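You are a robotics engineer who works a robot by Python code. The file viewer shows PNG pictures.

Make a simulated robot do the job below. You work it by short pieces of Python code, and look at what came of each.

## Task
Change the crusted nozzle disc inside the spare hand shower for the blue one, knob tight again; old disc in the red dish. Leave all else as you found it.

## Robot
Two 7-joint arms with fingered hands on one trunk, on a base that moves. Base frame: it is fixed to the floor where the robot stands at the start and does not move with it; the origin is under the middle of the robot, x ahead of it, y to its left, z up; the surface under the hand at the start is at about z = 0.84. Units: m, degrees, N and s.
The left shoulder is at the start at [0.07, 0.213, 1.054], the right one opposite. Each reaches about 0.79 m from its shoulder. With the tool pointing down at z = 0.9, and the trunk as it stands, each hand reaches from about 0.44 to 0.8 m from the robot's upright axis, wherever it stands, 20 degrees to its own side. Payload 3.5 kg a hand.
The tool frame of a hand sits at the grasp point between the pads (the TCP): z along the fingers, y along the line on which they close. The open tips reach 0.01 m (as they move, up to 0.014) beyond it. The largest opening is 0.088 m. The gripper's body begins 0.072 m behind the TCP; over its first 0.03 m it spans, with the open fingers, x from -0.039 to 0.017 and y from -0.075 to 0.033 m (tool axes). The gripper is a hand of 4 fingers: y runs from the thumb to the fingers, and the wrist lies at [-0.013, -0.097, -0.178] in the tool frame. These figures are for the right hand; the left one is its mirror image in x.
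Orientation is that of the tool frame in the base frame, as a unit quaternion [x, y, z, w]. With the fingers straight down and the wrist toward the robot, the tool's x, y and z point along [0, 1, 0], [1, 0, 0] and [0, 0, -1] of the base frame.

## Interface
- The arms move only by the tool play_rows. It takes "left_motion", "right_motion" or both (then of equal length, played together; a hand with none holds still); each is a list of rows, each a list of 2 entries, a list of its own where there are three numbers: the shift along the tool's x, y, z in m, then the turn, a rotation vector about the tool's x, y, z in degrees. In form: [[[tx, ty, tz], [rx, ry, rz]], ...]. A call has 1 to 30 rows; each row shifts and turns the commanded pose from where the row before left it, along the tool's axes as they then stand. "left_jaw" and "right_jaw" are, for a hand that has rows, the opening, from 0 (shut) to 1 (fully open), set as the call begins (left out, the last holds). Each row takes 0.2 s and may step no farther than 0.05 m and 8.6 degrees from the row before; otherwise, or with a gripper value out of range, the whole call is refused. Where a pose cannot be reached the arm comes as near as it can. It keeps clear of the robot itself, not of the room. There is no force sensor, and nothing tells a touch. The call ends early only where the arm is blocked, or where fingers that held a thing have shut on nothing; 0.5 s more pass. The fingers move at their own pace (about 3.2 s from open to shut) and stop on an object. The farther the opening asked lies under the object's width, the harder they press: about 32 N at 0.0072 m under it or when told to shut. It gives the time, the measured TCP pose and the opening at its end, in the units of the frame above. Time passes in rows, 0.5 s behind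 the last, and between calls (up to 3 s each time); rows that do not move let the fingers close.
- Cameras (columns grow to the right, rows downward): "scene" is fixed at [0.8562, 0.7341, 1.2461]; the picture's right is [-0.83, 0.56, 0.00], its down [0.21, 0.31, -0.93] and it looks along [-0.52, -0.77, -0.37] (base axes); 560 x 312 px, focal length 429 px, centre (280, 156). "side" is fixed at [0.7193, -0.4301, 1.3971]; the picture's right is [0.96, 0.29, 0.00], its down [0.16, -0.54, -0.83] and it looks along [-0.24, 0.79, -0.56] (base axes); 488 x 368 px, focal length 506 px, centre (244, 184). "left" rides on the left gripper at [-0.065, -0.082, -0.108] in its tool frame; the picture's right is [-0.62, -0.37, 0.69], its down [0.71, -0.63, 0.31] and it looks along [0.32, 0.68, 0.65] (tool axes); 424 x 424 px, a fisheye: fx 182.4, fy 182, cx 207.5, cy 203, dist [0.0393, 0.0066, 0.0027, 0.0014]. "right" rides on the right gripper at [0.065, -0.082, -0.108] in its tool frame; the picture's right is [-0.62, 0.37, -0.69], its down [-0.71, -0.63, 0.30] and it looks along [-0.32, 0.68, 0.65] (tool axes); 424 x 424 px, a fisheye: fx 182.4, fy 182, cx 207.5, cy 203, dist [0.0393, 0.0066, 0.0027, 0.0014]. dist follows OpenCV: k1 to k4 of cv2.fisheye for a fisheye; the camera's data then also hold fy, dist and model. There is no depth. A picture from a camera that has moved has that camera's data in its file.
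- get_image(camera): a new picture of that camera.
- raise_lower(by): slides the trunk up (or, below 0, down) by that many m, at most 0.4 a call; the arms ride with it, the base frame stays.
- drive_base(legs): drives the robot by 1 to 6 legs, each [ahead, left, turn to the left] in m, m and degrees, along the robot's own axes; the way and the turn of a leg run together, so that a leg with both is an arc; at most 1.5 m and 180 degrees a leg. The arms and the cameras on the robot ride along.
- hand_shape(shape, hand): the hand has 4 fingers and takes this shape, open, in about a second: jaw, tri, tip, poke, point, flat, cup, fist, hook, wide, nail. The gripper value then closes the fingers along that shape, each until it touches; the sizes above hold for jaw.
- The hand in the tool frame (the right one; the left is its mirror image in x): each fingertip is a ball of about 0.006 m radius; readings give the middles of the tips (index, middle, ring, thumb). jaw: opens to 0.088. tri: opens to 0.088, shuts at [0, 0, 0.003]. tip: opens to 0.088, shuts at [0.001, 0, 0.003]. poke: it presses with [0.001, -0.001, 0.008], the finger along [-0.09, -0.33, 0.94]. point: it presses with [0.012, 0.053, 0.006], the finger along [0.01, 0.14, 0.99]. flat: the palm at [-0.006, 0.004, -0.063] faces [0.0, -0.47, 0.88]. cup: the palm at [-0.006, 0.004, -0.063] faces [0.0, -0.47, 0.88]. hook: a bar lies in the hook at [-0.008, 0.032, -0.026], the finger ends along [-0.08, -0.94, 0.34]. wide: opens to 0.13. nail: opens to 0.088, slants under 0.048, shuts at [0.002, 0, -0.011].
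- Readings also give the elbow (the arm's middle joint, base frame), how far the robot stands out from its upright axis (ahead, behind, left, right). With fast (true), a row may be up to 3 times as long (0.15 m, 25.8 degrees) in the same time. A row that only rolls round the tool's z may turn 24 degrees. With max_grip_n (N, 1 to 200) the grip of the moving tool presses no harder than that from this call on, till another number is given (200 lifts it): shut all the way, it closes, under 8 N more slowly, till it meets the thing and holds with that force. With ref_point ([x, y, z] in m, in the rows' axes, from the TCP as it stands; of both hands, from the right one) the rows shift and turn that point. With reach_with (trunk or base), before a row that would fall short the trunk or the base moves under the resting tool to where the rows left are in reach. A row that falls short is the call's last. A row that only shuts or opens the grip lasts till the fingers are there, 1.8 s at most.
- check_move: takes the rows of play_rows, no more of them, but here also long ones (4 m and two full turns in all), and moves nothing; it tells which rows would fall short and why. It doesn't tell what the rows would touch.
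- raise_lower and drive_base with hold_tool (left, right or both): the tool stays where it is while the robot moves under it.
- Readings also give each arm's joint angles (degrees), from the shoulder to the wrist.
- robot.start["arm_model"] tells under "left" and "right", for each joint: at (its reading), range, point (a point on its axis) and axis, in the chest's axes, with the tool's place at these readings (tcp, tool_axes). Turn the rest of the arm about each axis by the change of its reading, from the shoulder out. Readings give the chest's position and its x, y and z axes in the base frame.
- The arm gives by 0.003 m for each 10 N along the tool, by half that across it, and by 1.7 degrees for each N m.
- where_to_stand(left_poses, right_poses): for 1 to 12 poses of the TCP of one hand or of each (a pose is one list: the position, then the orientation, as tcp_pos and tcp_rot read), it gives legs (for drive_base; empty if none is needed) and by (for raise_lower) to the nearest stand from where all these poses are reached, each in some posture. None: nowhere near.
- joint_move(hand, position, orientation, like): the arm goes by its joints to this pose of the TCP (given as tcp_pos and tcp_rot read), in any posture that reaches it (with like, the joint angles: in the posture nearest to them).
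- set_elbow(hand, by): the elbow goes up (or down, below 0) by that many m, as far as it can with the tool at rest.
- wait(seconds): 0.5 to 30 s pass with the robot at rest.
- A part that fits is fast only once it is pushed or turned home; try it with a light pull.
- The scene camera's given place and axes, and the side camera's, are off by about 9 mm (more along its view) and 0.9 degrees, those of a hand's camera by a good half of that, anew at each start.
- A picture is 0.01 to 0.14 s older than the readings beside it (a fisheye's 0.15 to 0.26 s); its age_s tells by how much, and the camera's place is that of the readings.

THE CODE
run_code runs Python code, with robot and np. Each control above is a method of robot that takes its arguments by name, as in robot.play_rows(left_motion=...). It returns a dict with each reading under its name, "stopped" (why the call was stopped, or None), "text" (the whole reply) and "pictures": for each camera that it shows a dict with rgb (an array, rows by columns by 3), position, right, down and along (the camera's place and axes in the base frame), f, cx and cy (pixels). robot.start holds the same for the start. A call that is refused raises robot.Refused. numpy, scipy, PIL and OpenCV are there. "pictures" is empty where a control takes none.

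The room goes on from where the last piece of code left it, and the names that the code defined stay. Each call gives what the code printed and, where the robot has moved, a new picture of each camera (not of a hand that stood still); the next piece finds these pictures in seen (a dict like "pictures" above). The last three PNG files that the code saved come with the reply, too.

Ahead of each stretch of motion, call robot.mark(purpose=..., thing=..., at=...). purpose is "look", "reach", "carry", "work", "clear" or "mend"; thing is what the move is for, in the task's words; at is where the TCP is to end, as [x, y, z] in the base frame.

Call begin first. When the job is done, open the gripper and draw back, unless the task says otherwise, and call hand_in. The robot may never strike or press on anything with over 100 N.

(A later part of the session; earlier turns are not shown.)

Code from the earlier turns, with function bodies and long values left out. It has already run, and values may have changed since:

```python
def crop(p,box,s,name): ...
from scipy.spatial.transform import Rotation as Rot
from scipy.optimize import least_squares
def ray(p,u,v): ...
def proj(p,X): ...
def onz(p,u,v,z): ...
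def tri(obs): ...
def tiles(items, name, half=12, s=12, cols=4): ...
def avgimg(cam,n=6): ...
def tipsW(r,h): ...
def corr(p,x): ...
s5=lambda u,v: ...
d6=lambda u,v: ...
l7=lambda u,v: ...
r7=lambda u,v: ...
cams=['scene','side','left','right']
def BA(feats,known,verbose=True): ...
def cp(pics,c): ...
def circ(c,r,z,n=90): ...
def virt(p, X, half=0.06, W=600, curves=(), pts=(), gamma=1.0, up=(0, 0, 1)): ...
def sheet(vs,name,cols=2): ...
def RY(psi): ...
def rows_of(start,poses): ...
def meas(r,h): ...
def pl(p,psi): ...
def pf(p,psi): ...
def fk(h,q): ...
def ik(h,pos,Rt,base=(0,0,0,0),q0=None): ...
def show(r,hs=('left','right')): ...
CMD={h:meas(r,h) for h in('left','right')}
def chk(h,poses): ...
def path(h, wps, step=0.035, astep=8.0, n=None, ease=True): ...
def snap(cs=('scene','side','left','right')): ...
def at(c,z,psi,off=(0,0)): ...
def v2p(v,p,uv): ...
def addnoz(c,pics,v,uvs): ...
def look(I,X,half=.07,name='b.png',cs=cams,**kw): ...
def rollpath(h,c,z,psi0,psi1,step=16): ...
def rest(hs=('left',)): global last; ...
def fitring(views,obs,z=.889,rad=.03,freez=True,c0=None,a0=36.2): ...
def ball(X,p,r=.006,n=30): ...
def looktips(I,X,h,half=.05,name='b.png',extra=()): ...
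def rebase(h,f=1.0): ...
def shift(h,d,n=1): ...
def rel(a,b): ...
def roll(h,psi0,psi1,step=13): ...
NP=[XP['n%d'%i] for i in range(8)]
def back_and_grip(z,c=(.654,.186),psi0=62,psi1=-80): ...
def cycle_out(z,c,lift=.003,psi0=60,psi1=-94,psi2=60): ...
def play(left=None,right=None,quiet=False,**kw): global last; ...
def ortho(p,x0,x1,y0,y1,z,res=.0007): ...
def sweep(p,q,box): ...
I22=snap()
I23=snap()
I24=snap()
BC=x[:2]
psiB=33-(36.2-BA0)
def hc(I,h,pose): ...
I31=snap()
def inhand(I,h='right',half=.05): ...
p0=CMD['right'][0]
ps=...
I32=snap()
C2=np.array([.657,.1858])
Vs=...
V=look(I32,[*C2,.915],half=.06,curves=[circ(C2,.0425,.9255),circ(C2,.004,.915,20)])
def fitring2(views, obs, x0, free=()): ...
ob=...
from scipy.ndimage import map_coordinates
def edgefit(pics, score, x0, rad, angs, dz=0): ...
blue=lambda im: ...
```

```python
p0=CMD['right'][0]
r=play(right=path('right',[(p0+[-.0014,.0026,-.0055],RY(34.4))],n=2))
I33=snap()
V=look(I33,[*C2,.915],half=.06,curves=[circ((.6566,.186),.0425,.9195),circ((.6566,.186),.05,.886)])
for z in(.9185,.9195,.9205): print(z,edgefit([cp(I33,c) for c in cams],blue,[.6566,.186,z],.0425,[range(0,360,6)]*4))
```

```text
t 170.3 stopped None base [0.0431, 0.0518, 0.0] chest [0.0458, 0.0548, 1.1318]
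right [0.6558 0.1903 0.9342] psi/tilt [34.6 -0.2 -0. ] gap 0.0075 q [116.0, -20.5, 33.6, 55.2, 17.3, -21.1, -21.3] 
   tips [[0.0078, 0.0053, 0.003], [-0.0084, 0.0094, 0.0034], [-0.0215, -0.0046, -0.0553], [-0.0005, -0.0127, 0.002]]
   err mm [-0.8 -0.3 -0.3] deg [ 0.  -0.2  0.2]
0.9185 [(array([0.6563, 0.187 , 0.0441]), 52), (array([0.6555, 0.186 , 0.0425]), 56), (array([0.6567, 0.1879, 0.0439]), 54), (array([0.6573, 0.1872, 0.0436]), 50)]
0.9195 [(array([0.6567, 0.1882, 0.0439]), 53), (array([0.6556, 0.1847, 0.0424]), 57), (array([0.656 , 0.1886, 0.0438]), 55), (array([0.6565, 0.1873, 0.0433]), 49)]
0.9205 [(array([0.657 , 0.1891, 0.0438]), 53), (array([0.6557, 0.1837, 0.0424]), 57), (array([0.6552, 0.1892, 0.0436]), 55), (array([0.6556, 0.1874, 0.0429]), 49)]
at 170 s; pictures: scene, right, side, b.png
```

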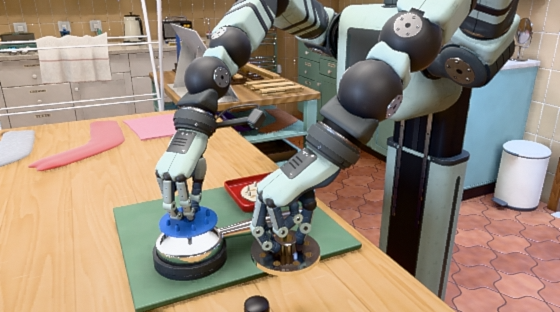

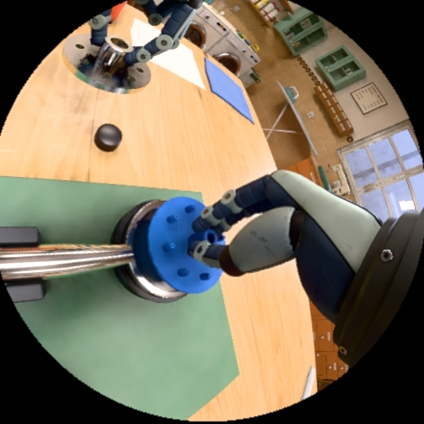

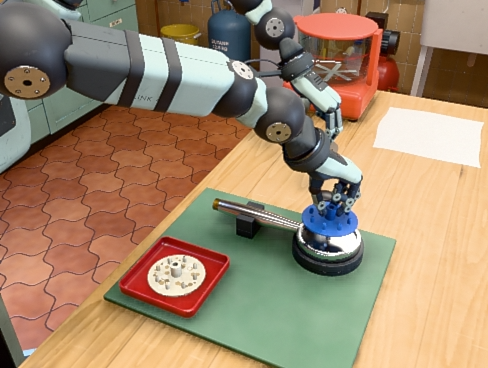

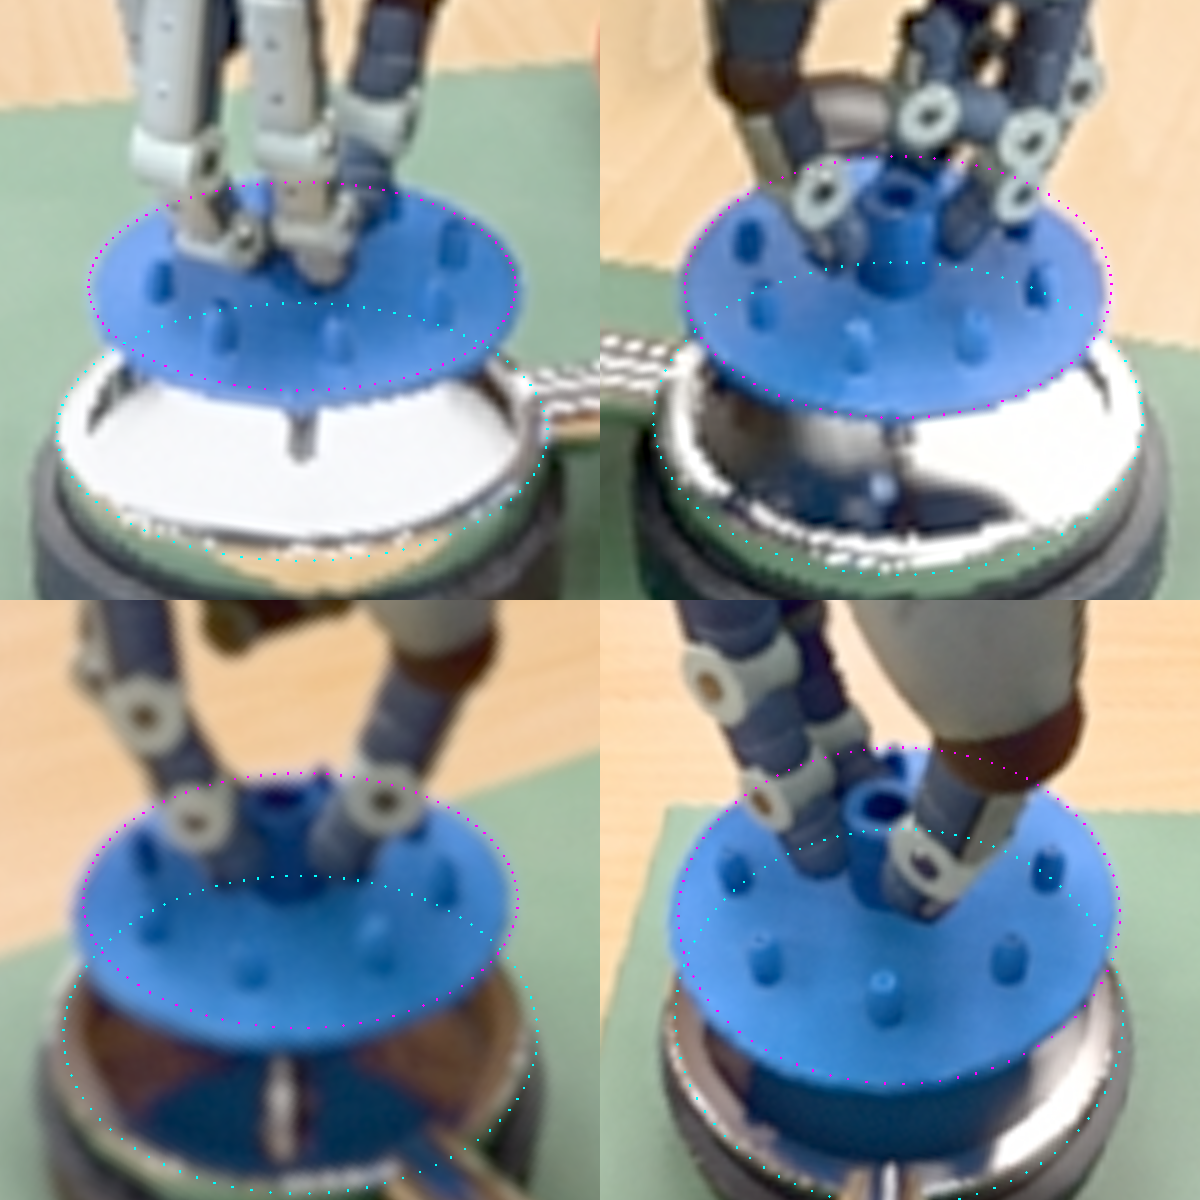

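```python
p0=CMD['right'][0]; R_=CMD['right'][1]
r=play(right=[(p0+[.0007,-.0002,-.001],R_),(p0+[.0007,-.0002,-.0035],R_),(p0+[.0007,-.0002,-.006],R_),(p0+[.0007,-.0002,-.0085],R_)])
I34=snap()
V=look(I34,[*C2,.905],half=.06)
sheet([inhand(I33),inhand(I34)],'a.png')
for z in(.9095,.9105): print(z,edgefit([cp(I34,c) for c in cams[:2]],blue,[.6566,.186,z],.0425,[range(0,360,6)]*4))
```

```text
t 171.7 stopped None base [0.0431, 0.0518, 0.0] chest [0.0458, 0.0547, 1.1318]
right [0.6558 0.1901 0.9263] psi/tilt [34.6  0.   0. ] gap 0.0075 q [115.0, -20.6, 33.2, 54.9, 17.1, -20.4, -21.4] 
   tips [[0.0078, 0.0053, 0.003], [-0.0084, 0.0094, 0.0034], [-0.0215, -0.0046, -0.0553], [-0.0005, -0.0127, 0.002]]
   err mm [-1.5 -0.3  0.3] deg [0.  0.  0.2]
0.9095 [(array([0.6565, 0.1862, 0.0442]), 51), (array([0.656 , 0.1862, 0.0426]), 56)]
0.9105 [(array([0.6569, 0.1874, 0.0441]), 52), (array([0.6562, 0.1849, 0.0425]), 57)]
at 172 s; pictures: scene, right, side, b.png, a.png
```

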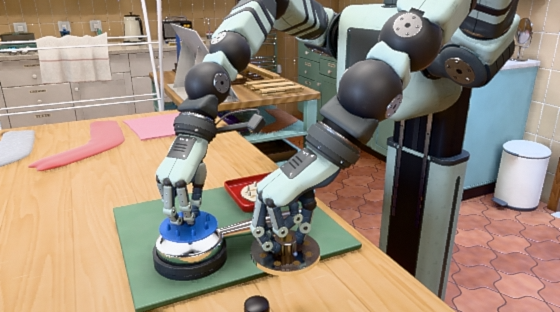

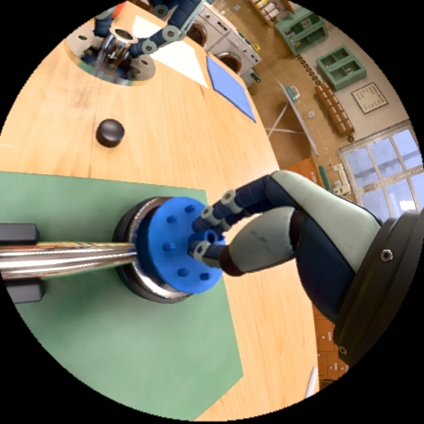

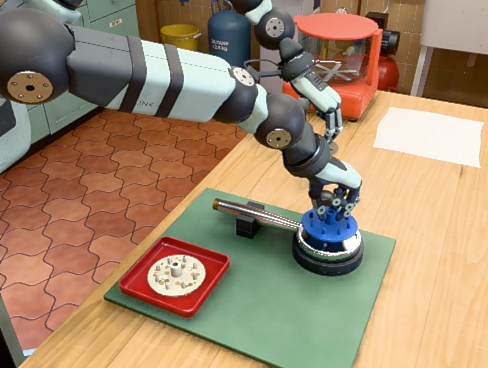

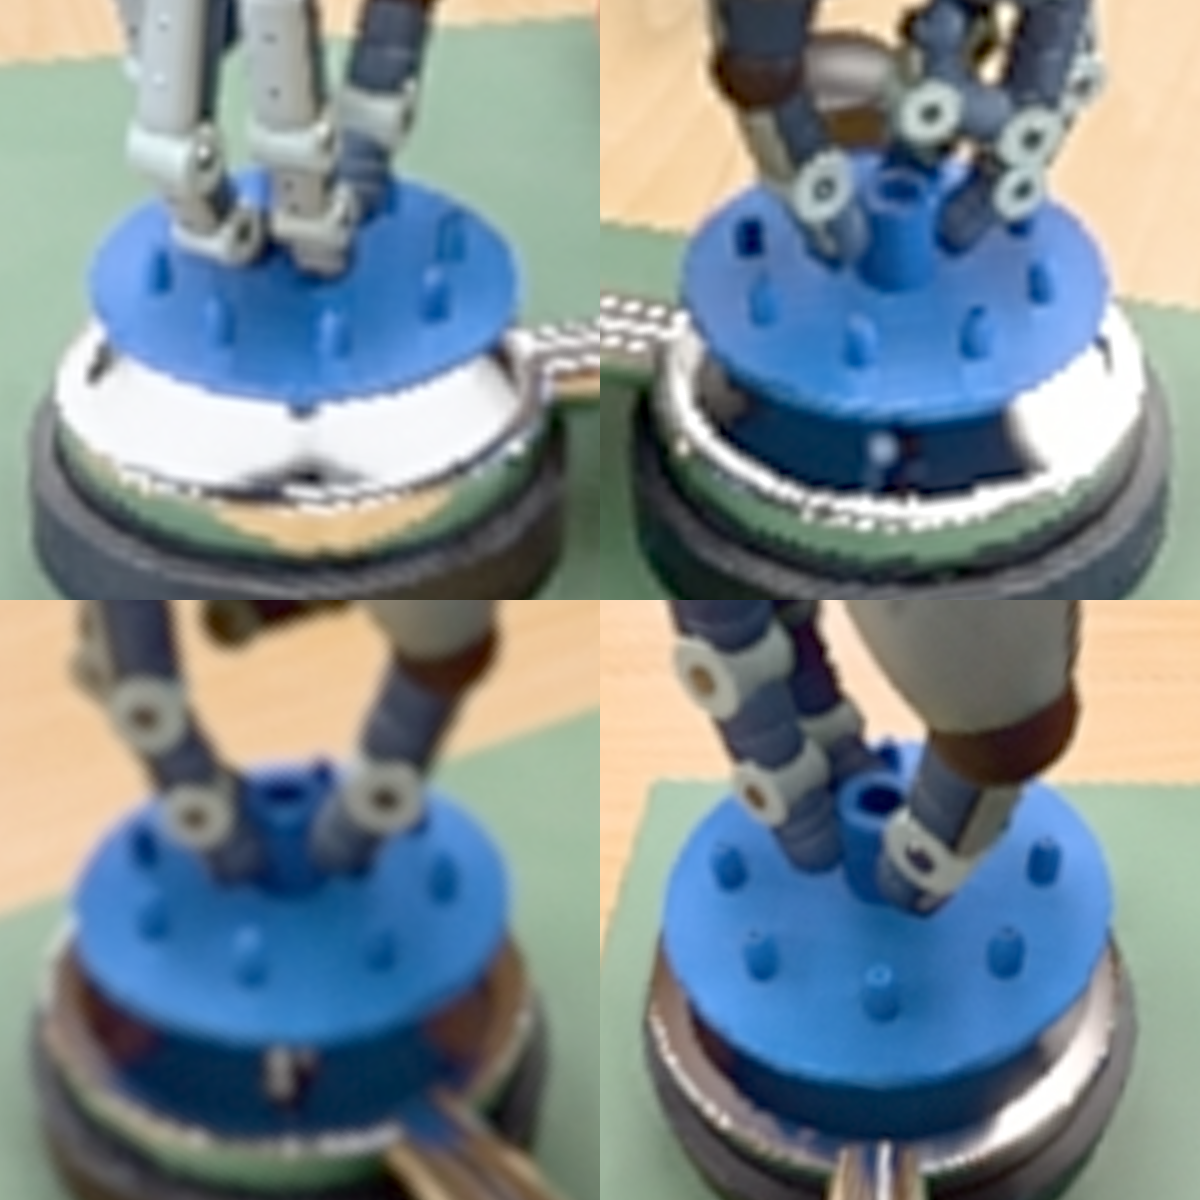

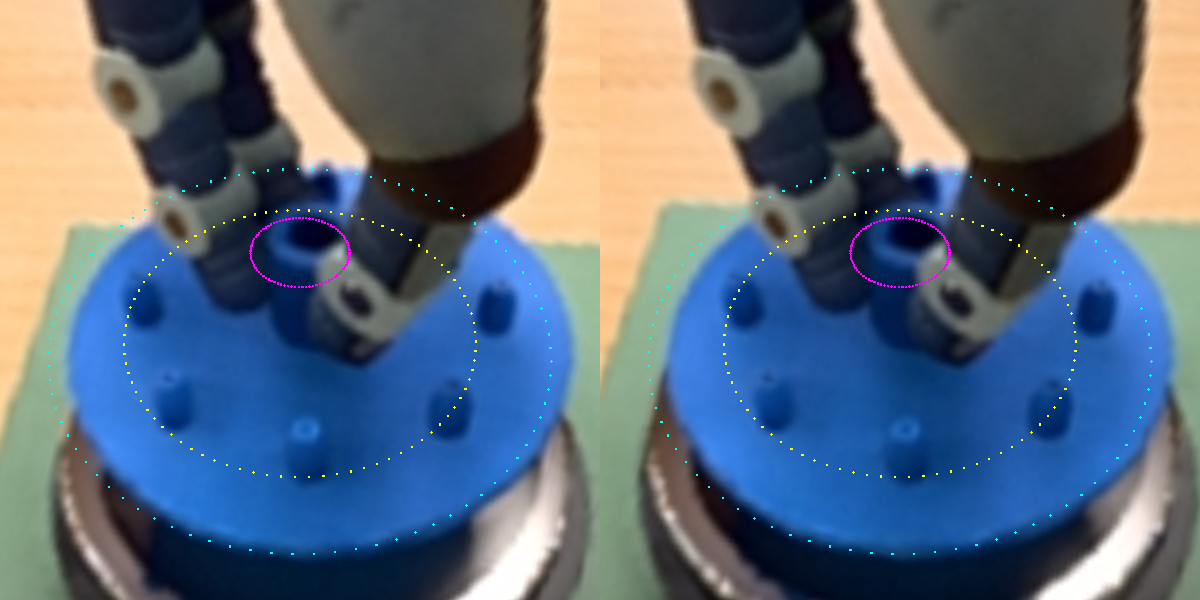

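```python
r=play(right=path('right',[(CMD['right'][0]+[.0003,0,-.029],R_)],n=7))
I35=snap()
V=look(I35,[*C2,.89],half=.06,pts=np.array(NP)+[-.0005,0,0])
sheet([inhand(I34),inhand(I35)],'a.png')
```

```text
t 173.4 stopped None base [0.0431, 0.0518, 0.0] chest [0.0458, 0.0548, 1.1318]
right [0.6579 0.1899 0.8968] psi/tilt [34.8  0.   0. ] gap 0.0075 q [111.2, -21.3, 31.7, 53.7, 16.2, -18.1, -21.8] 
   tips [[0.0078, 0.0053, 0.003], [-0.0084, 0.0094, 0.0034], [-0.0215, -0.0046, -0.0553], [-0.0005, -0.0127, 0.002]]
   err mm [ 0.3 -0.5 -0.2] deg [0.  0.  0.4]
at 173 s; pictures: scene, right, side, b.png, a.png
```

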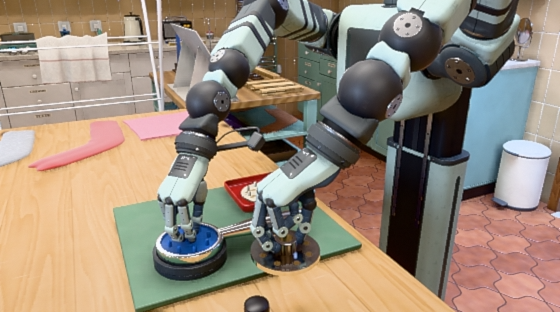

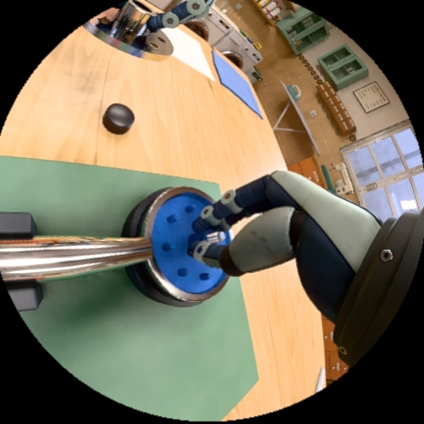

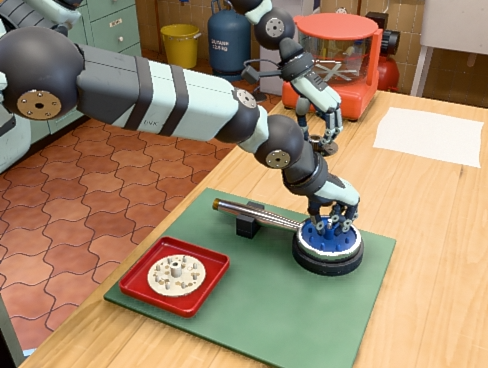

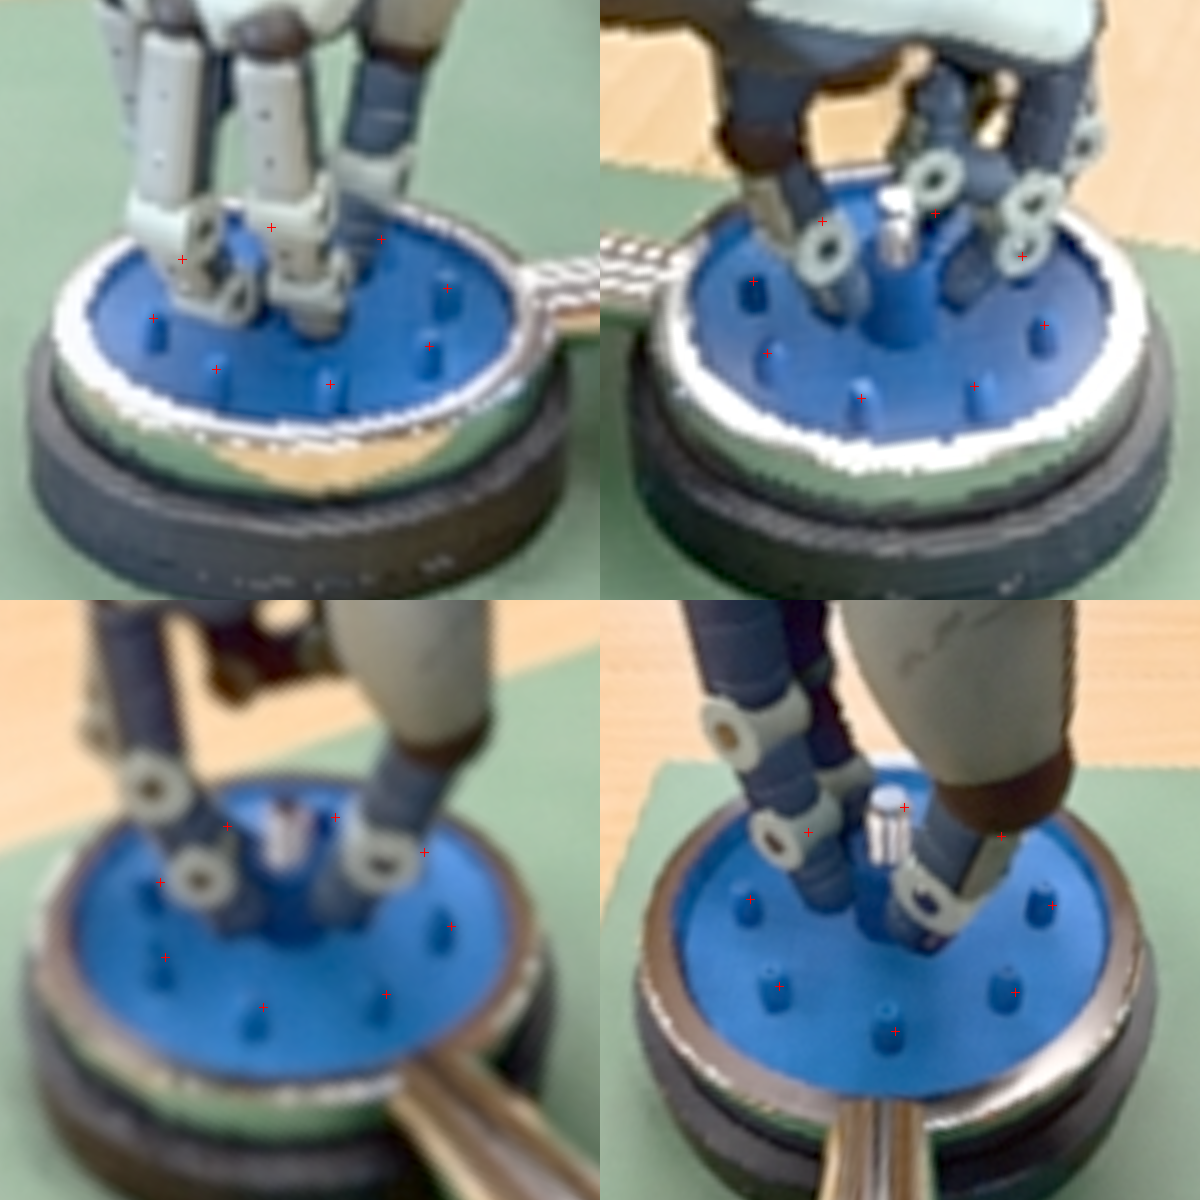

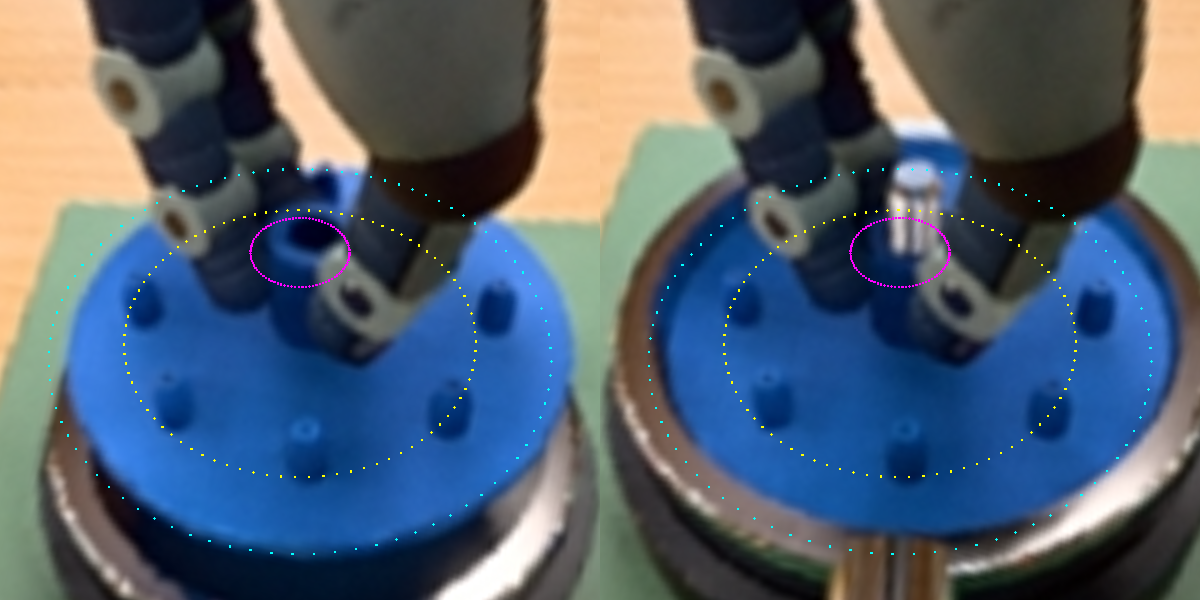

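```python
robot.mark(purpose='clear',thing='blue nozzle disc',at=[.52,-.085,.96])
r=play(right=[CMD['right']],right_jaw=.28)
p0=CMD['right'][0]
ps=path('right',[([p0[0],p0[1],.925],R_),([p0[0]-.012,p0[1]-.025,.945],RY(33)),([.52,-.085,.96],RY(20))],step=.028)
print(np.array([p for p,_ in ps])[:5],chk('right',ps))
r=play(right=ps)
I36=snap()
V=look(I36,[*C2,.89],half=.06,pts=np.array(NP)+[-.0005,0,0])
def inhandL(I,half=.055):
    p,R=CMD['left']; c=p[:2]
    return virt(hc(I,'left',CMD['left']),[*c,p[2]-.008],half,gamma=.7,curves=[circ(c,.013,p[2]+.004),circ(c,.043,p[2]-.013),circ(c,.03,p[2]-.013)])
VL=[inhandL(I22),inhandL(I23),inhandL(I24),inhandL(I36)]
sheet(VL,'a.png')
```

```text
t 174.9 stopped None base [0.0431, 0.0518, 0.0] chest [0.0457, 0.0547, 1.1318]
right [0.658  0.1898 0.8973] psi/tilt [34.6 -0.2 -0. ] gap 0.0247 q [111.2, -21.3, 31.7, 53.7, 16.2, -18.1, -21.8] 
   tips [[0.0076, 0.0172, 0.0034], [-0.0085, 0.0181, 0.0032], [-0.0215, -0.0057, -0.0472], [0.0005, -0.0199, 0.0031]]
   err mm [ 0.4 -0.6  0.3] deg [ 0.  -0.2  0.2]
[[0.6576 0.1904 0.9117]
 [0.6554 0.1858 0.9337]
 [0.6442 0.1625 0.9455]
 [0.634  0.1416 0.9485]
 [0.6235 0.1202 0.9511]] every row is in reach
t 178.9 stopped None base [0.0431, 0.0518, 0.0] chest [0.0456, 0.0534, 1.1315]
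right [ 0.5192 -0.0858  0.9592] psi/tilt [20.4 -0.1 -0.2] gap 0.0247 q [148.3, 22.3, 23.8, 126.1, 18.9, 8.8, -23.5] 
   tips [[0.0076, 0.0172, 0.0034], [-0.0072, 0.0185, 0.0024], [-0.0215, -0.0057, -0.0472], [0.0005, -0.0199, 0.0031]]
   err mm [-0.8 -0.8 -0.8] deg [-0.1 -0.2  0.4]
at 179 s; pictures: scene, right, side, b.png, a.png
```

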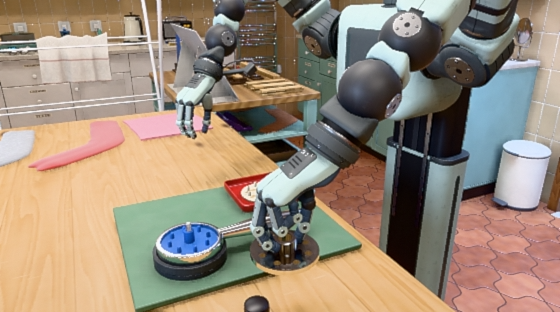

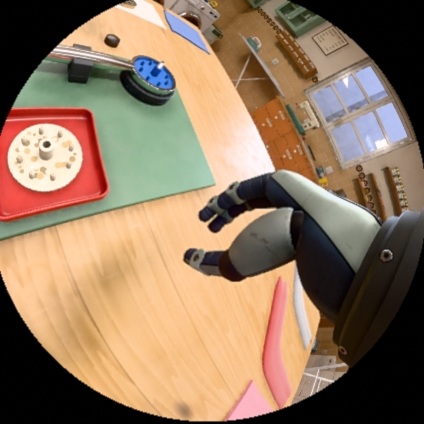

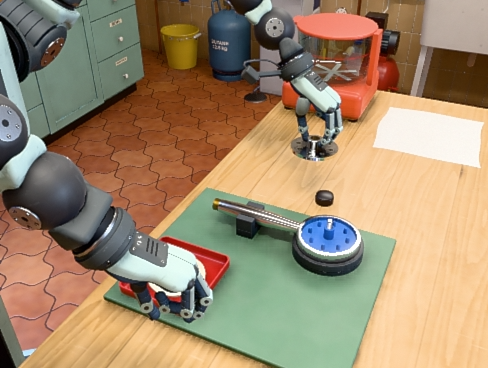

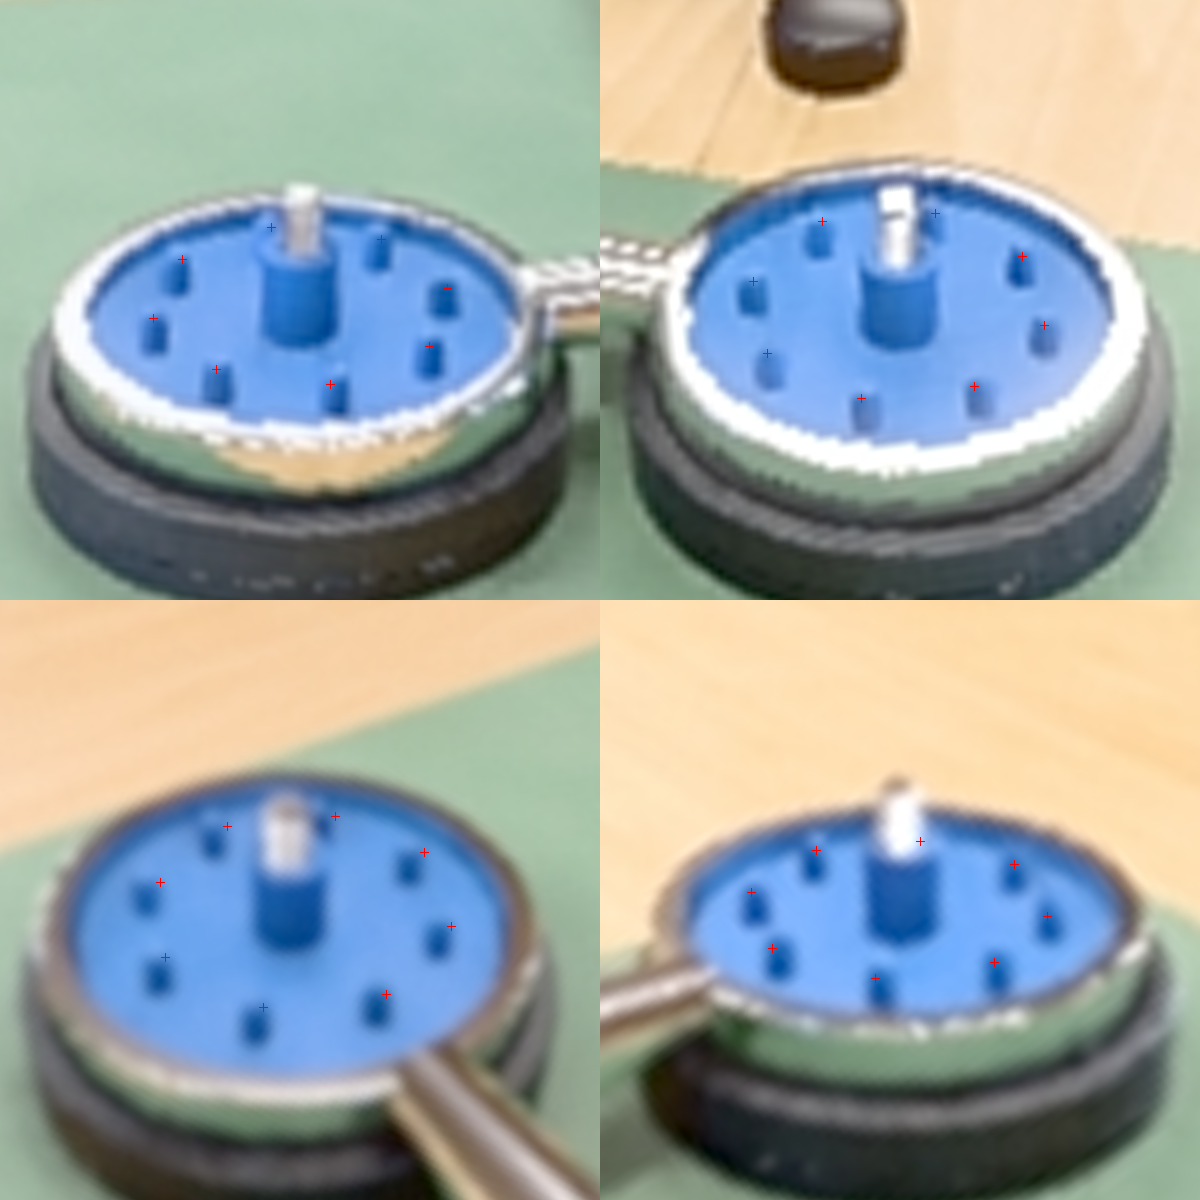

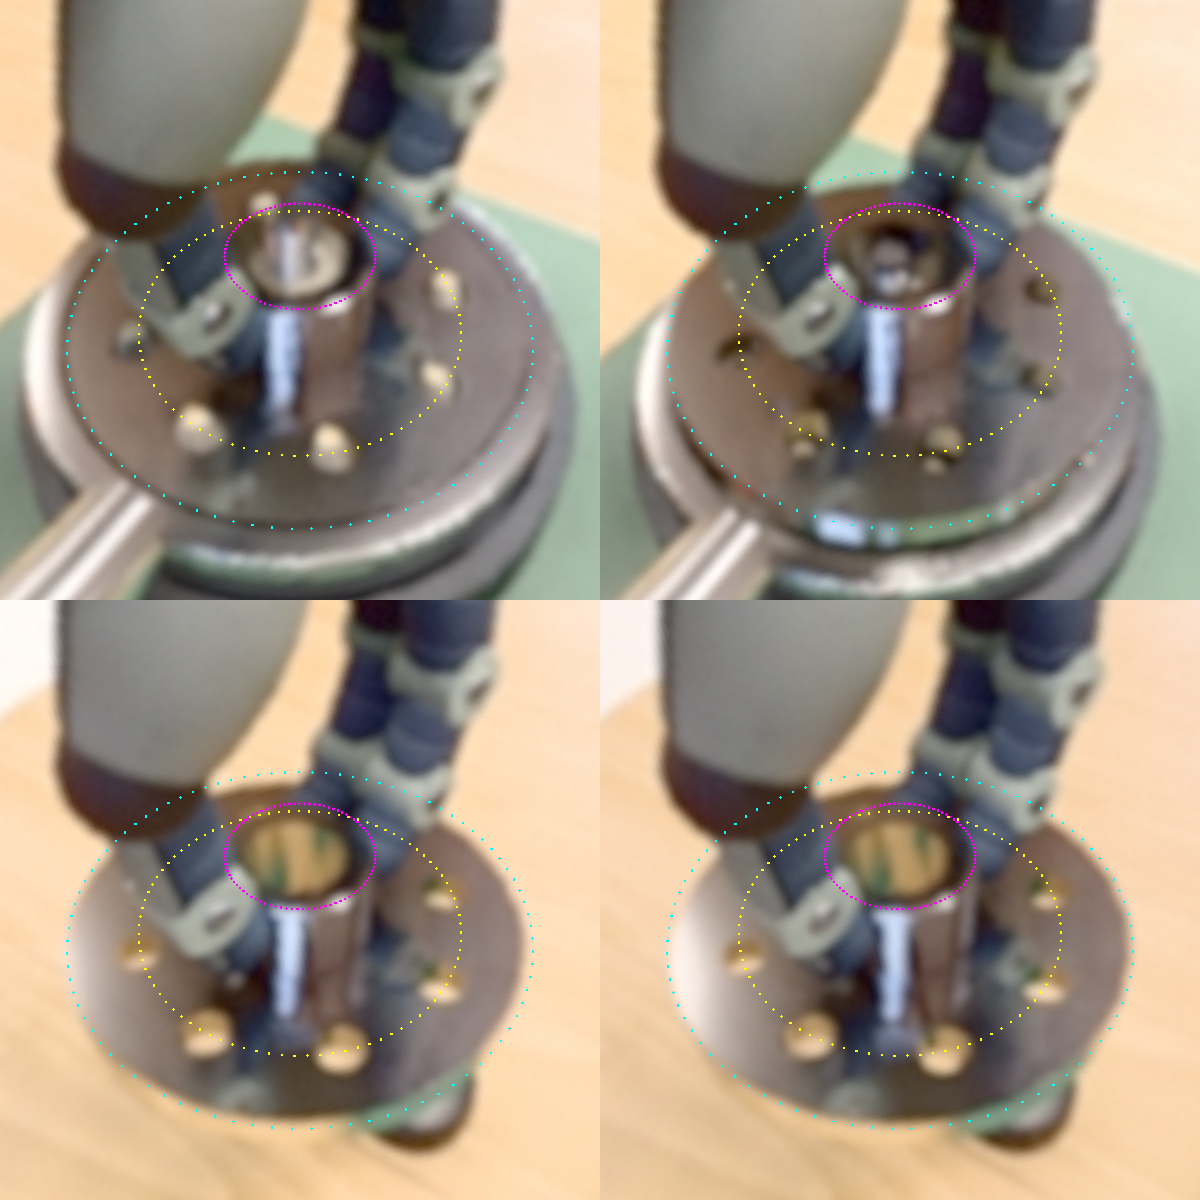

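```python
ob=[[(177,278),(154,336),(218,386),(336,397),(430,359),(444,300),(378,253)],[(219,240),(153,298),(169,370),(265,412),(380,400),(445,338),(421,268)],[(214,243),(147,299),(158,377),(255,426),(376,410),(438,340),(409,269)],[(213,265),(155,309),(179,363),(281,392),(397,376),(448,326),(413,274)]]
print(fitring2(V,ob,[*C2,.886,36],free=(2,3)))
robot.mark(purpose='carry',thing='face plate',at=[.657,.186,.901])
ps=path('left',[([.648,.215,.952],RY(-16)),([.6572,.1872,.939],RY(-16.5))],step=.026)
r=play(left=ps)
I37=snap()
C2=np.array([.6566,.1858])
HP=lambda z,a=37.2:[[C2[0]+.03*np.cos(t),C2[1]+.03*np.sin(t),z] for t in np.radians(a+45*np.arange(8))]
V=look(I37,[*C2,.915],half=.06,pts=HP(.9265),curves=[circ(C2,.0425,.9265),circ(C2,.013,.9435)])
```

```text
(array([  0.6566,   0.1855,   0.8856,  37.9523,  -0.1458,  -0.0573,
       -13.2146,   3.5385,   0.6039,  -3.417 ]), 0.9)
t 181.8 stopped None base [0.0431, 0.0518, 0.0] chest [0.0453, 0.0525, 1.1321]
left [0.656  0.1865 0.941 ] psi/tilt [-16.   -0.1   0.1] gap 0.018 q [133.1, 4.6, 12.4, 91.3, 3.3, -6.2, -16.2] 
   tips [[-0.0086, 0.0136, 0.0029], [0.0084, 0.0137, 0.0041], [0.0215, -0.0031, -0.0558], [0.0, -0.018, 0.0019]]
   err mm [-1.2 -0.7  2. ] deg [ 0.1 -0.1  0.5]
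at 182 s; pictures: scene, left, side, b.png
```

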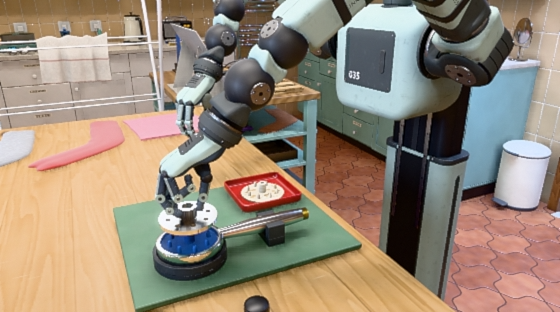

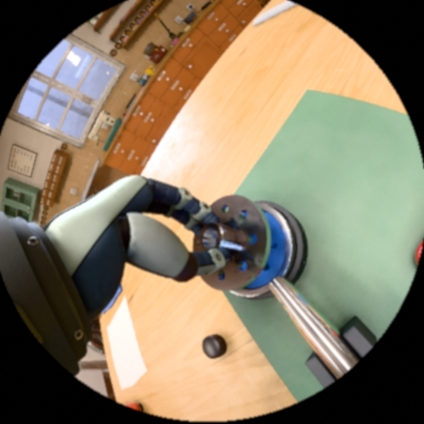

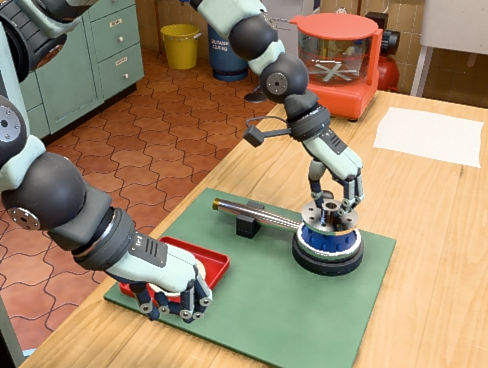

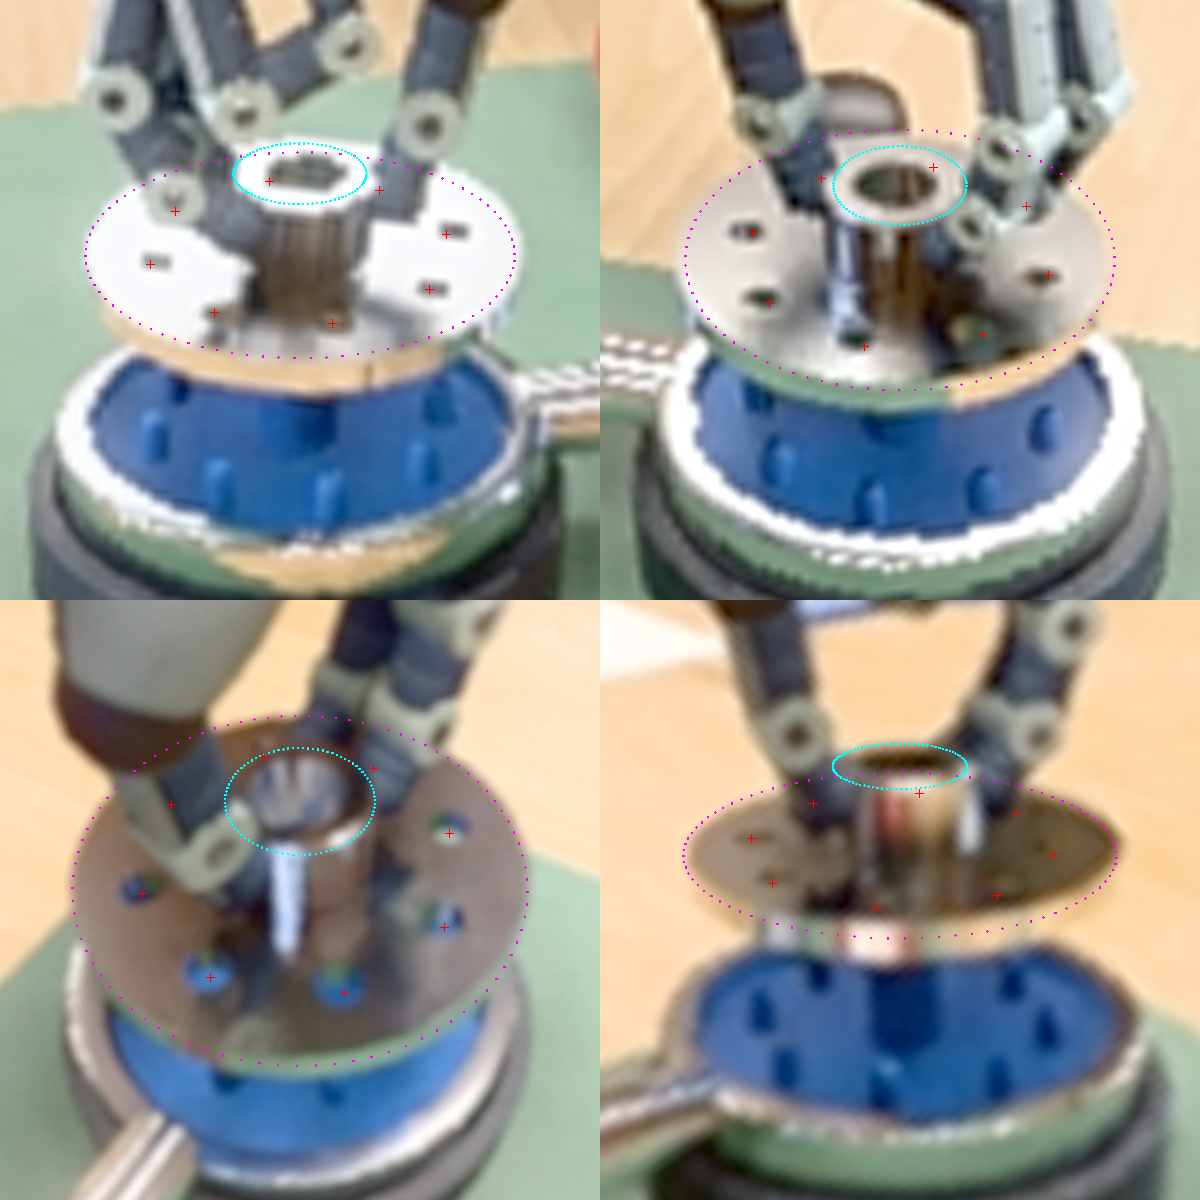

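```python
ob=[[(157,262),(337,324),(434,289),(455,231)],[(149,231),(163,298),(255,339),(441,277)],[(140,289),(210,372),(339,385),(443,319),(450,229)]]
print(fitring2(V[:3],ob,[*C2,.9265,37],free=(2,)))
print(fitring2(V[:2],ob[:2],[*C2,.9265,37]))
print(tri([(V[0],306,174),(V[1],295,184)]))
ob=[[(155,437),(218,484),(330,495),(424,461)],[(178,463),(272,505),(384,493),(446,431)]]
print(fitring2(V[:2],ob[:2],[*C2,.886,37]))
```

```text
(array([ 0.6553,  0.1856,  0.9269, 36.509 , -2.0906,  0.9429,  0.362 ,
       -9.2573]), 1.3)
(array([ 0.6553,  0.1856,  0.9269, 36.3505, -1.8334,  0.8275]), 1.0)
(array([0.6555, 0.1863, 0.9434]), [0.0, 0.0])
(array([ 0.6571,  0.1854,  0.8868, 38.1058,  0.9554, -0.1906]), 1.1)
at 182 s; pictures: none, as the robot has not moved
```

```python
p0,R_=CMD['left']; RP=Rot.from_rotvec([1.8,-.7,1.5],degrees=True)*R_
r=play(left=path('left',[(p0+[.0012,-.0005,-.005],RP),(p0+[.0012,-.0005,-.017],RP)],n=4))
I38=snap()
C2=np.array([.6568,.1855])
V=look(I38,[*C2,.905],half=.06,pts=HP(.91,38),curves=[circ(C2,.0425,.91),circ(C2,.013,.9265)])
```

```text
t 183.0 stopped None base [0.0431, 0.0518, 0.0] chest [0.0455, 0.0525, 1.1321]
left [0.6578 0.1876 0.9233] psi/tilt [-14.6  -0.1   2.1] gap 0.018 q [131.0, 2.6, 12.2, 91.2, 5.2, -3.3, -14.8] 
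   tips [[-0.0086, 0.0136, 0.0029], [0.0084, 0.0137, 0.0041], [0.0215, -0.0031, -0.0558], [0.0, -0.018, 0.0019]]
   err mm [-0.6  0.9  1.3] deg [0.1 0.  0.4]
at 183 s; pictures: scene, left, side, b.png
```

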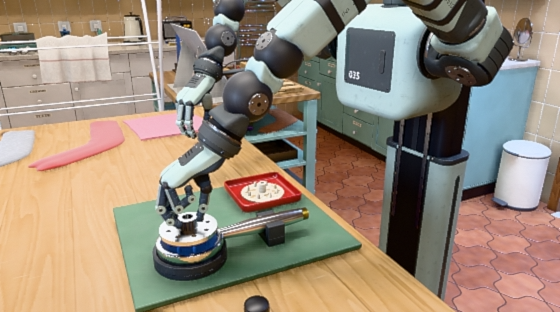

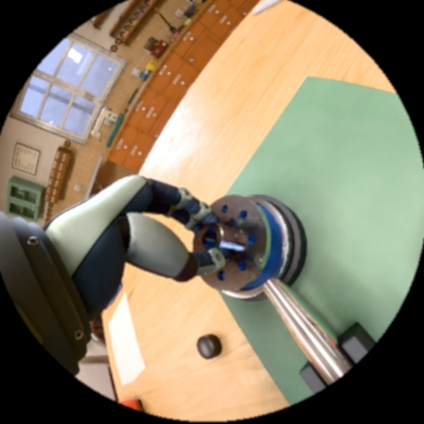

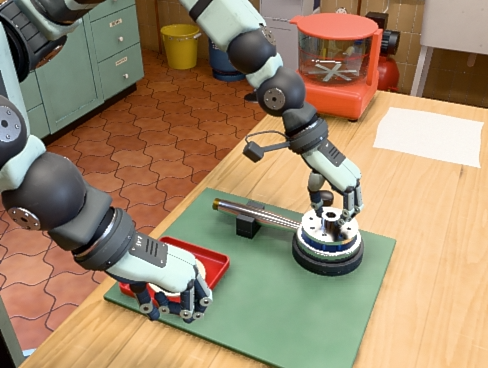

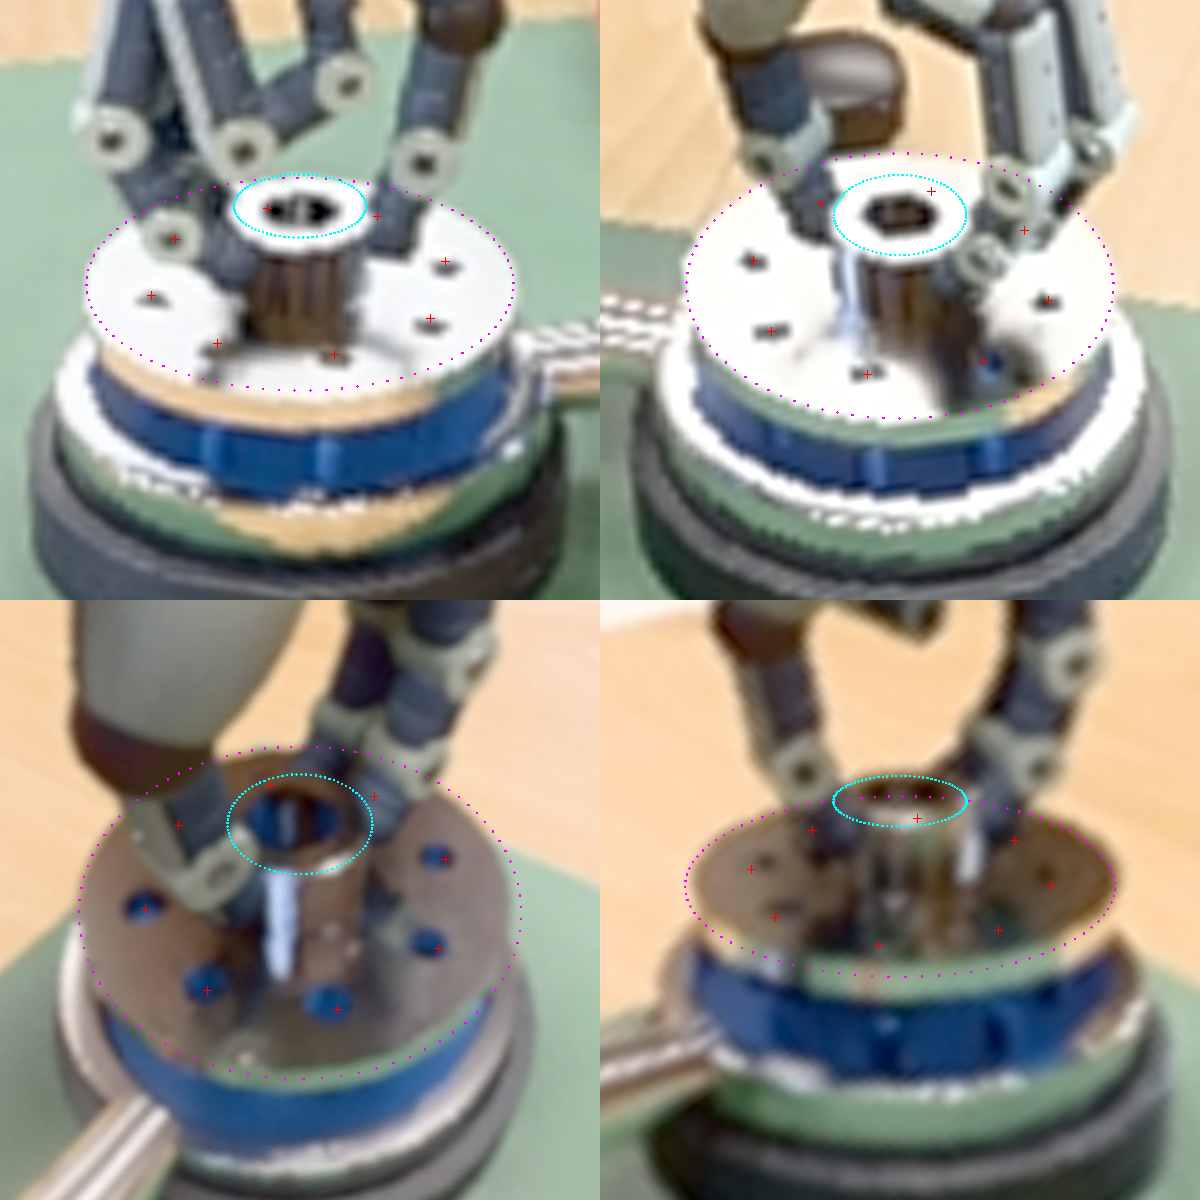

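```python
p0=CMD['left'][0]
r=play(left=[(p0+[0,-.0007,-.001],RP),(p0+[0,-.0007,-.004],RP),(p0+[0,-.0007,-.007],RP),(p0+[0,-.0007,-.010],RP)])
I39=snap()
V=look(I39,[*C2,.9],half=.06,pts=HP(.8994,38),curves=[circ(C2,.0425,.8994),circ(C2,.013,.916)])
```

```text
t 184.7 stopped None base [0.0431, 0.0518, 0.0] chest [0.0454, 0.0525, 1.1321]
left [0.6577 0.1847 0.9134] psi/tilt [-14.6  -0.1   2.1] gap 0.018 q [129.7, 2.2, 12.3, 91.0, 5.2, -2.2, -14.6] 
   tips [[-0.0086, 0.0136, 0.0029], [0.0084, 0.0137, 0.0041], [0.0215, -0.0031, -0.0558], [0.0, -0.018, 0.0019]]
   err mm [-0.7 -1.3  1.4] deg [0.1 0.  0.4]
at 185 s; pictures: scene, left, side, b.png
```

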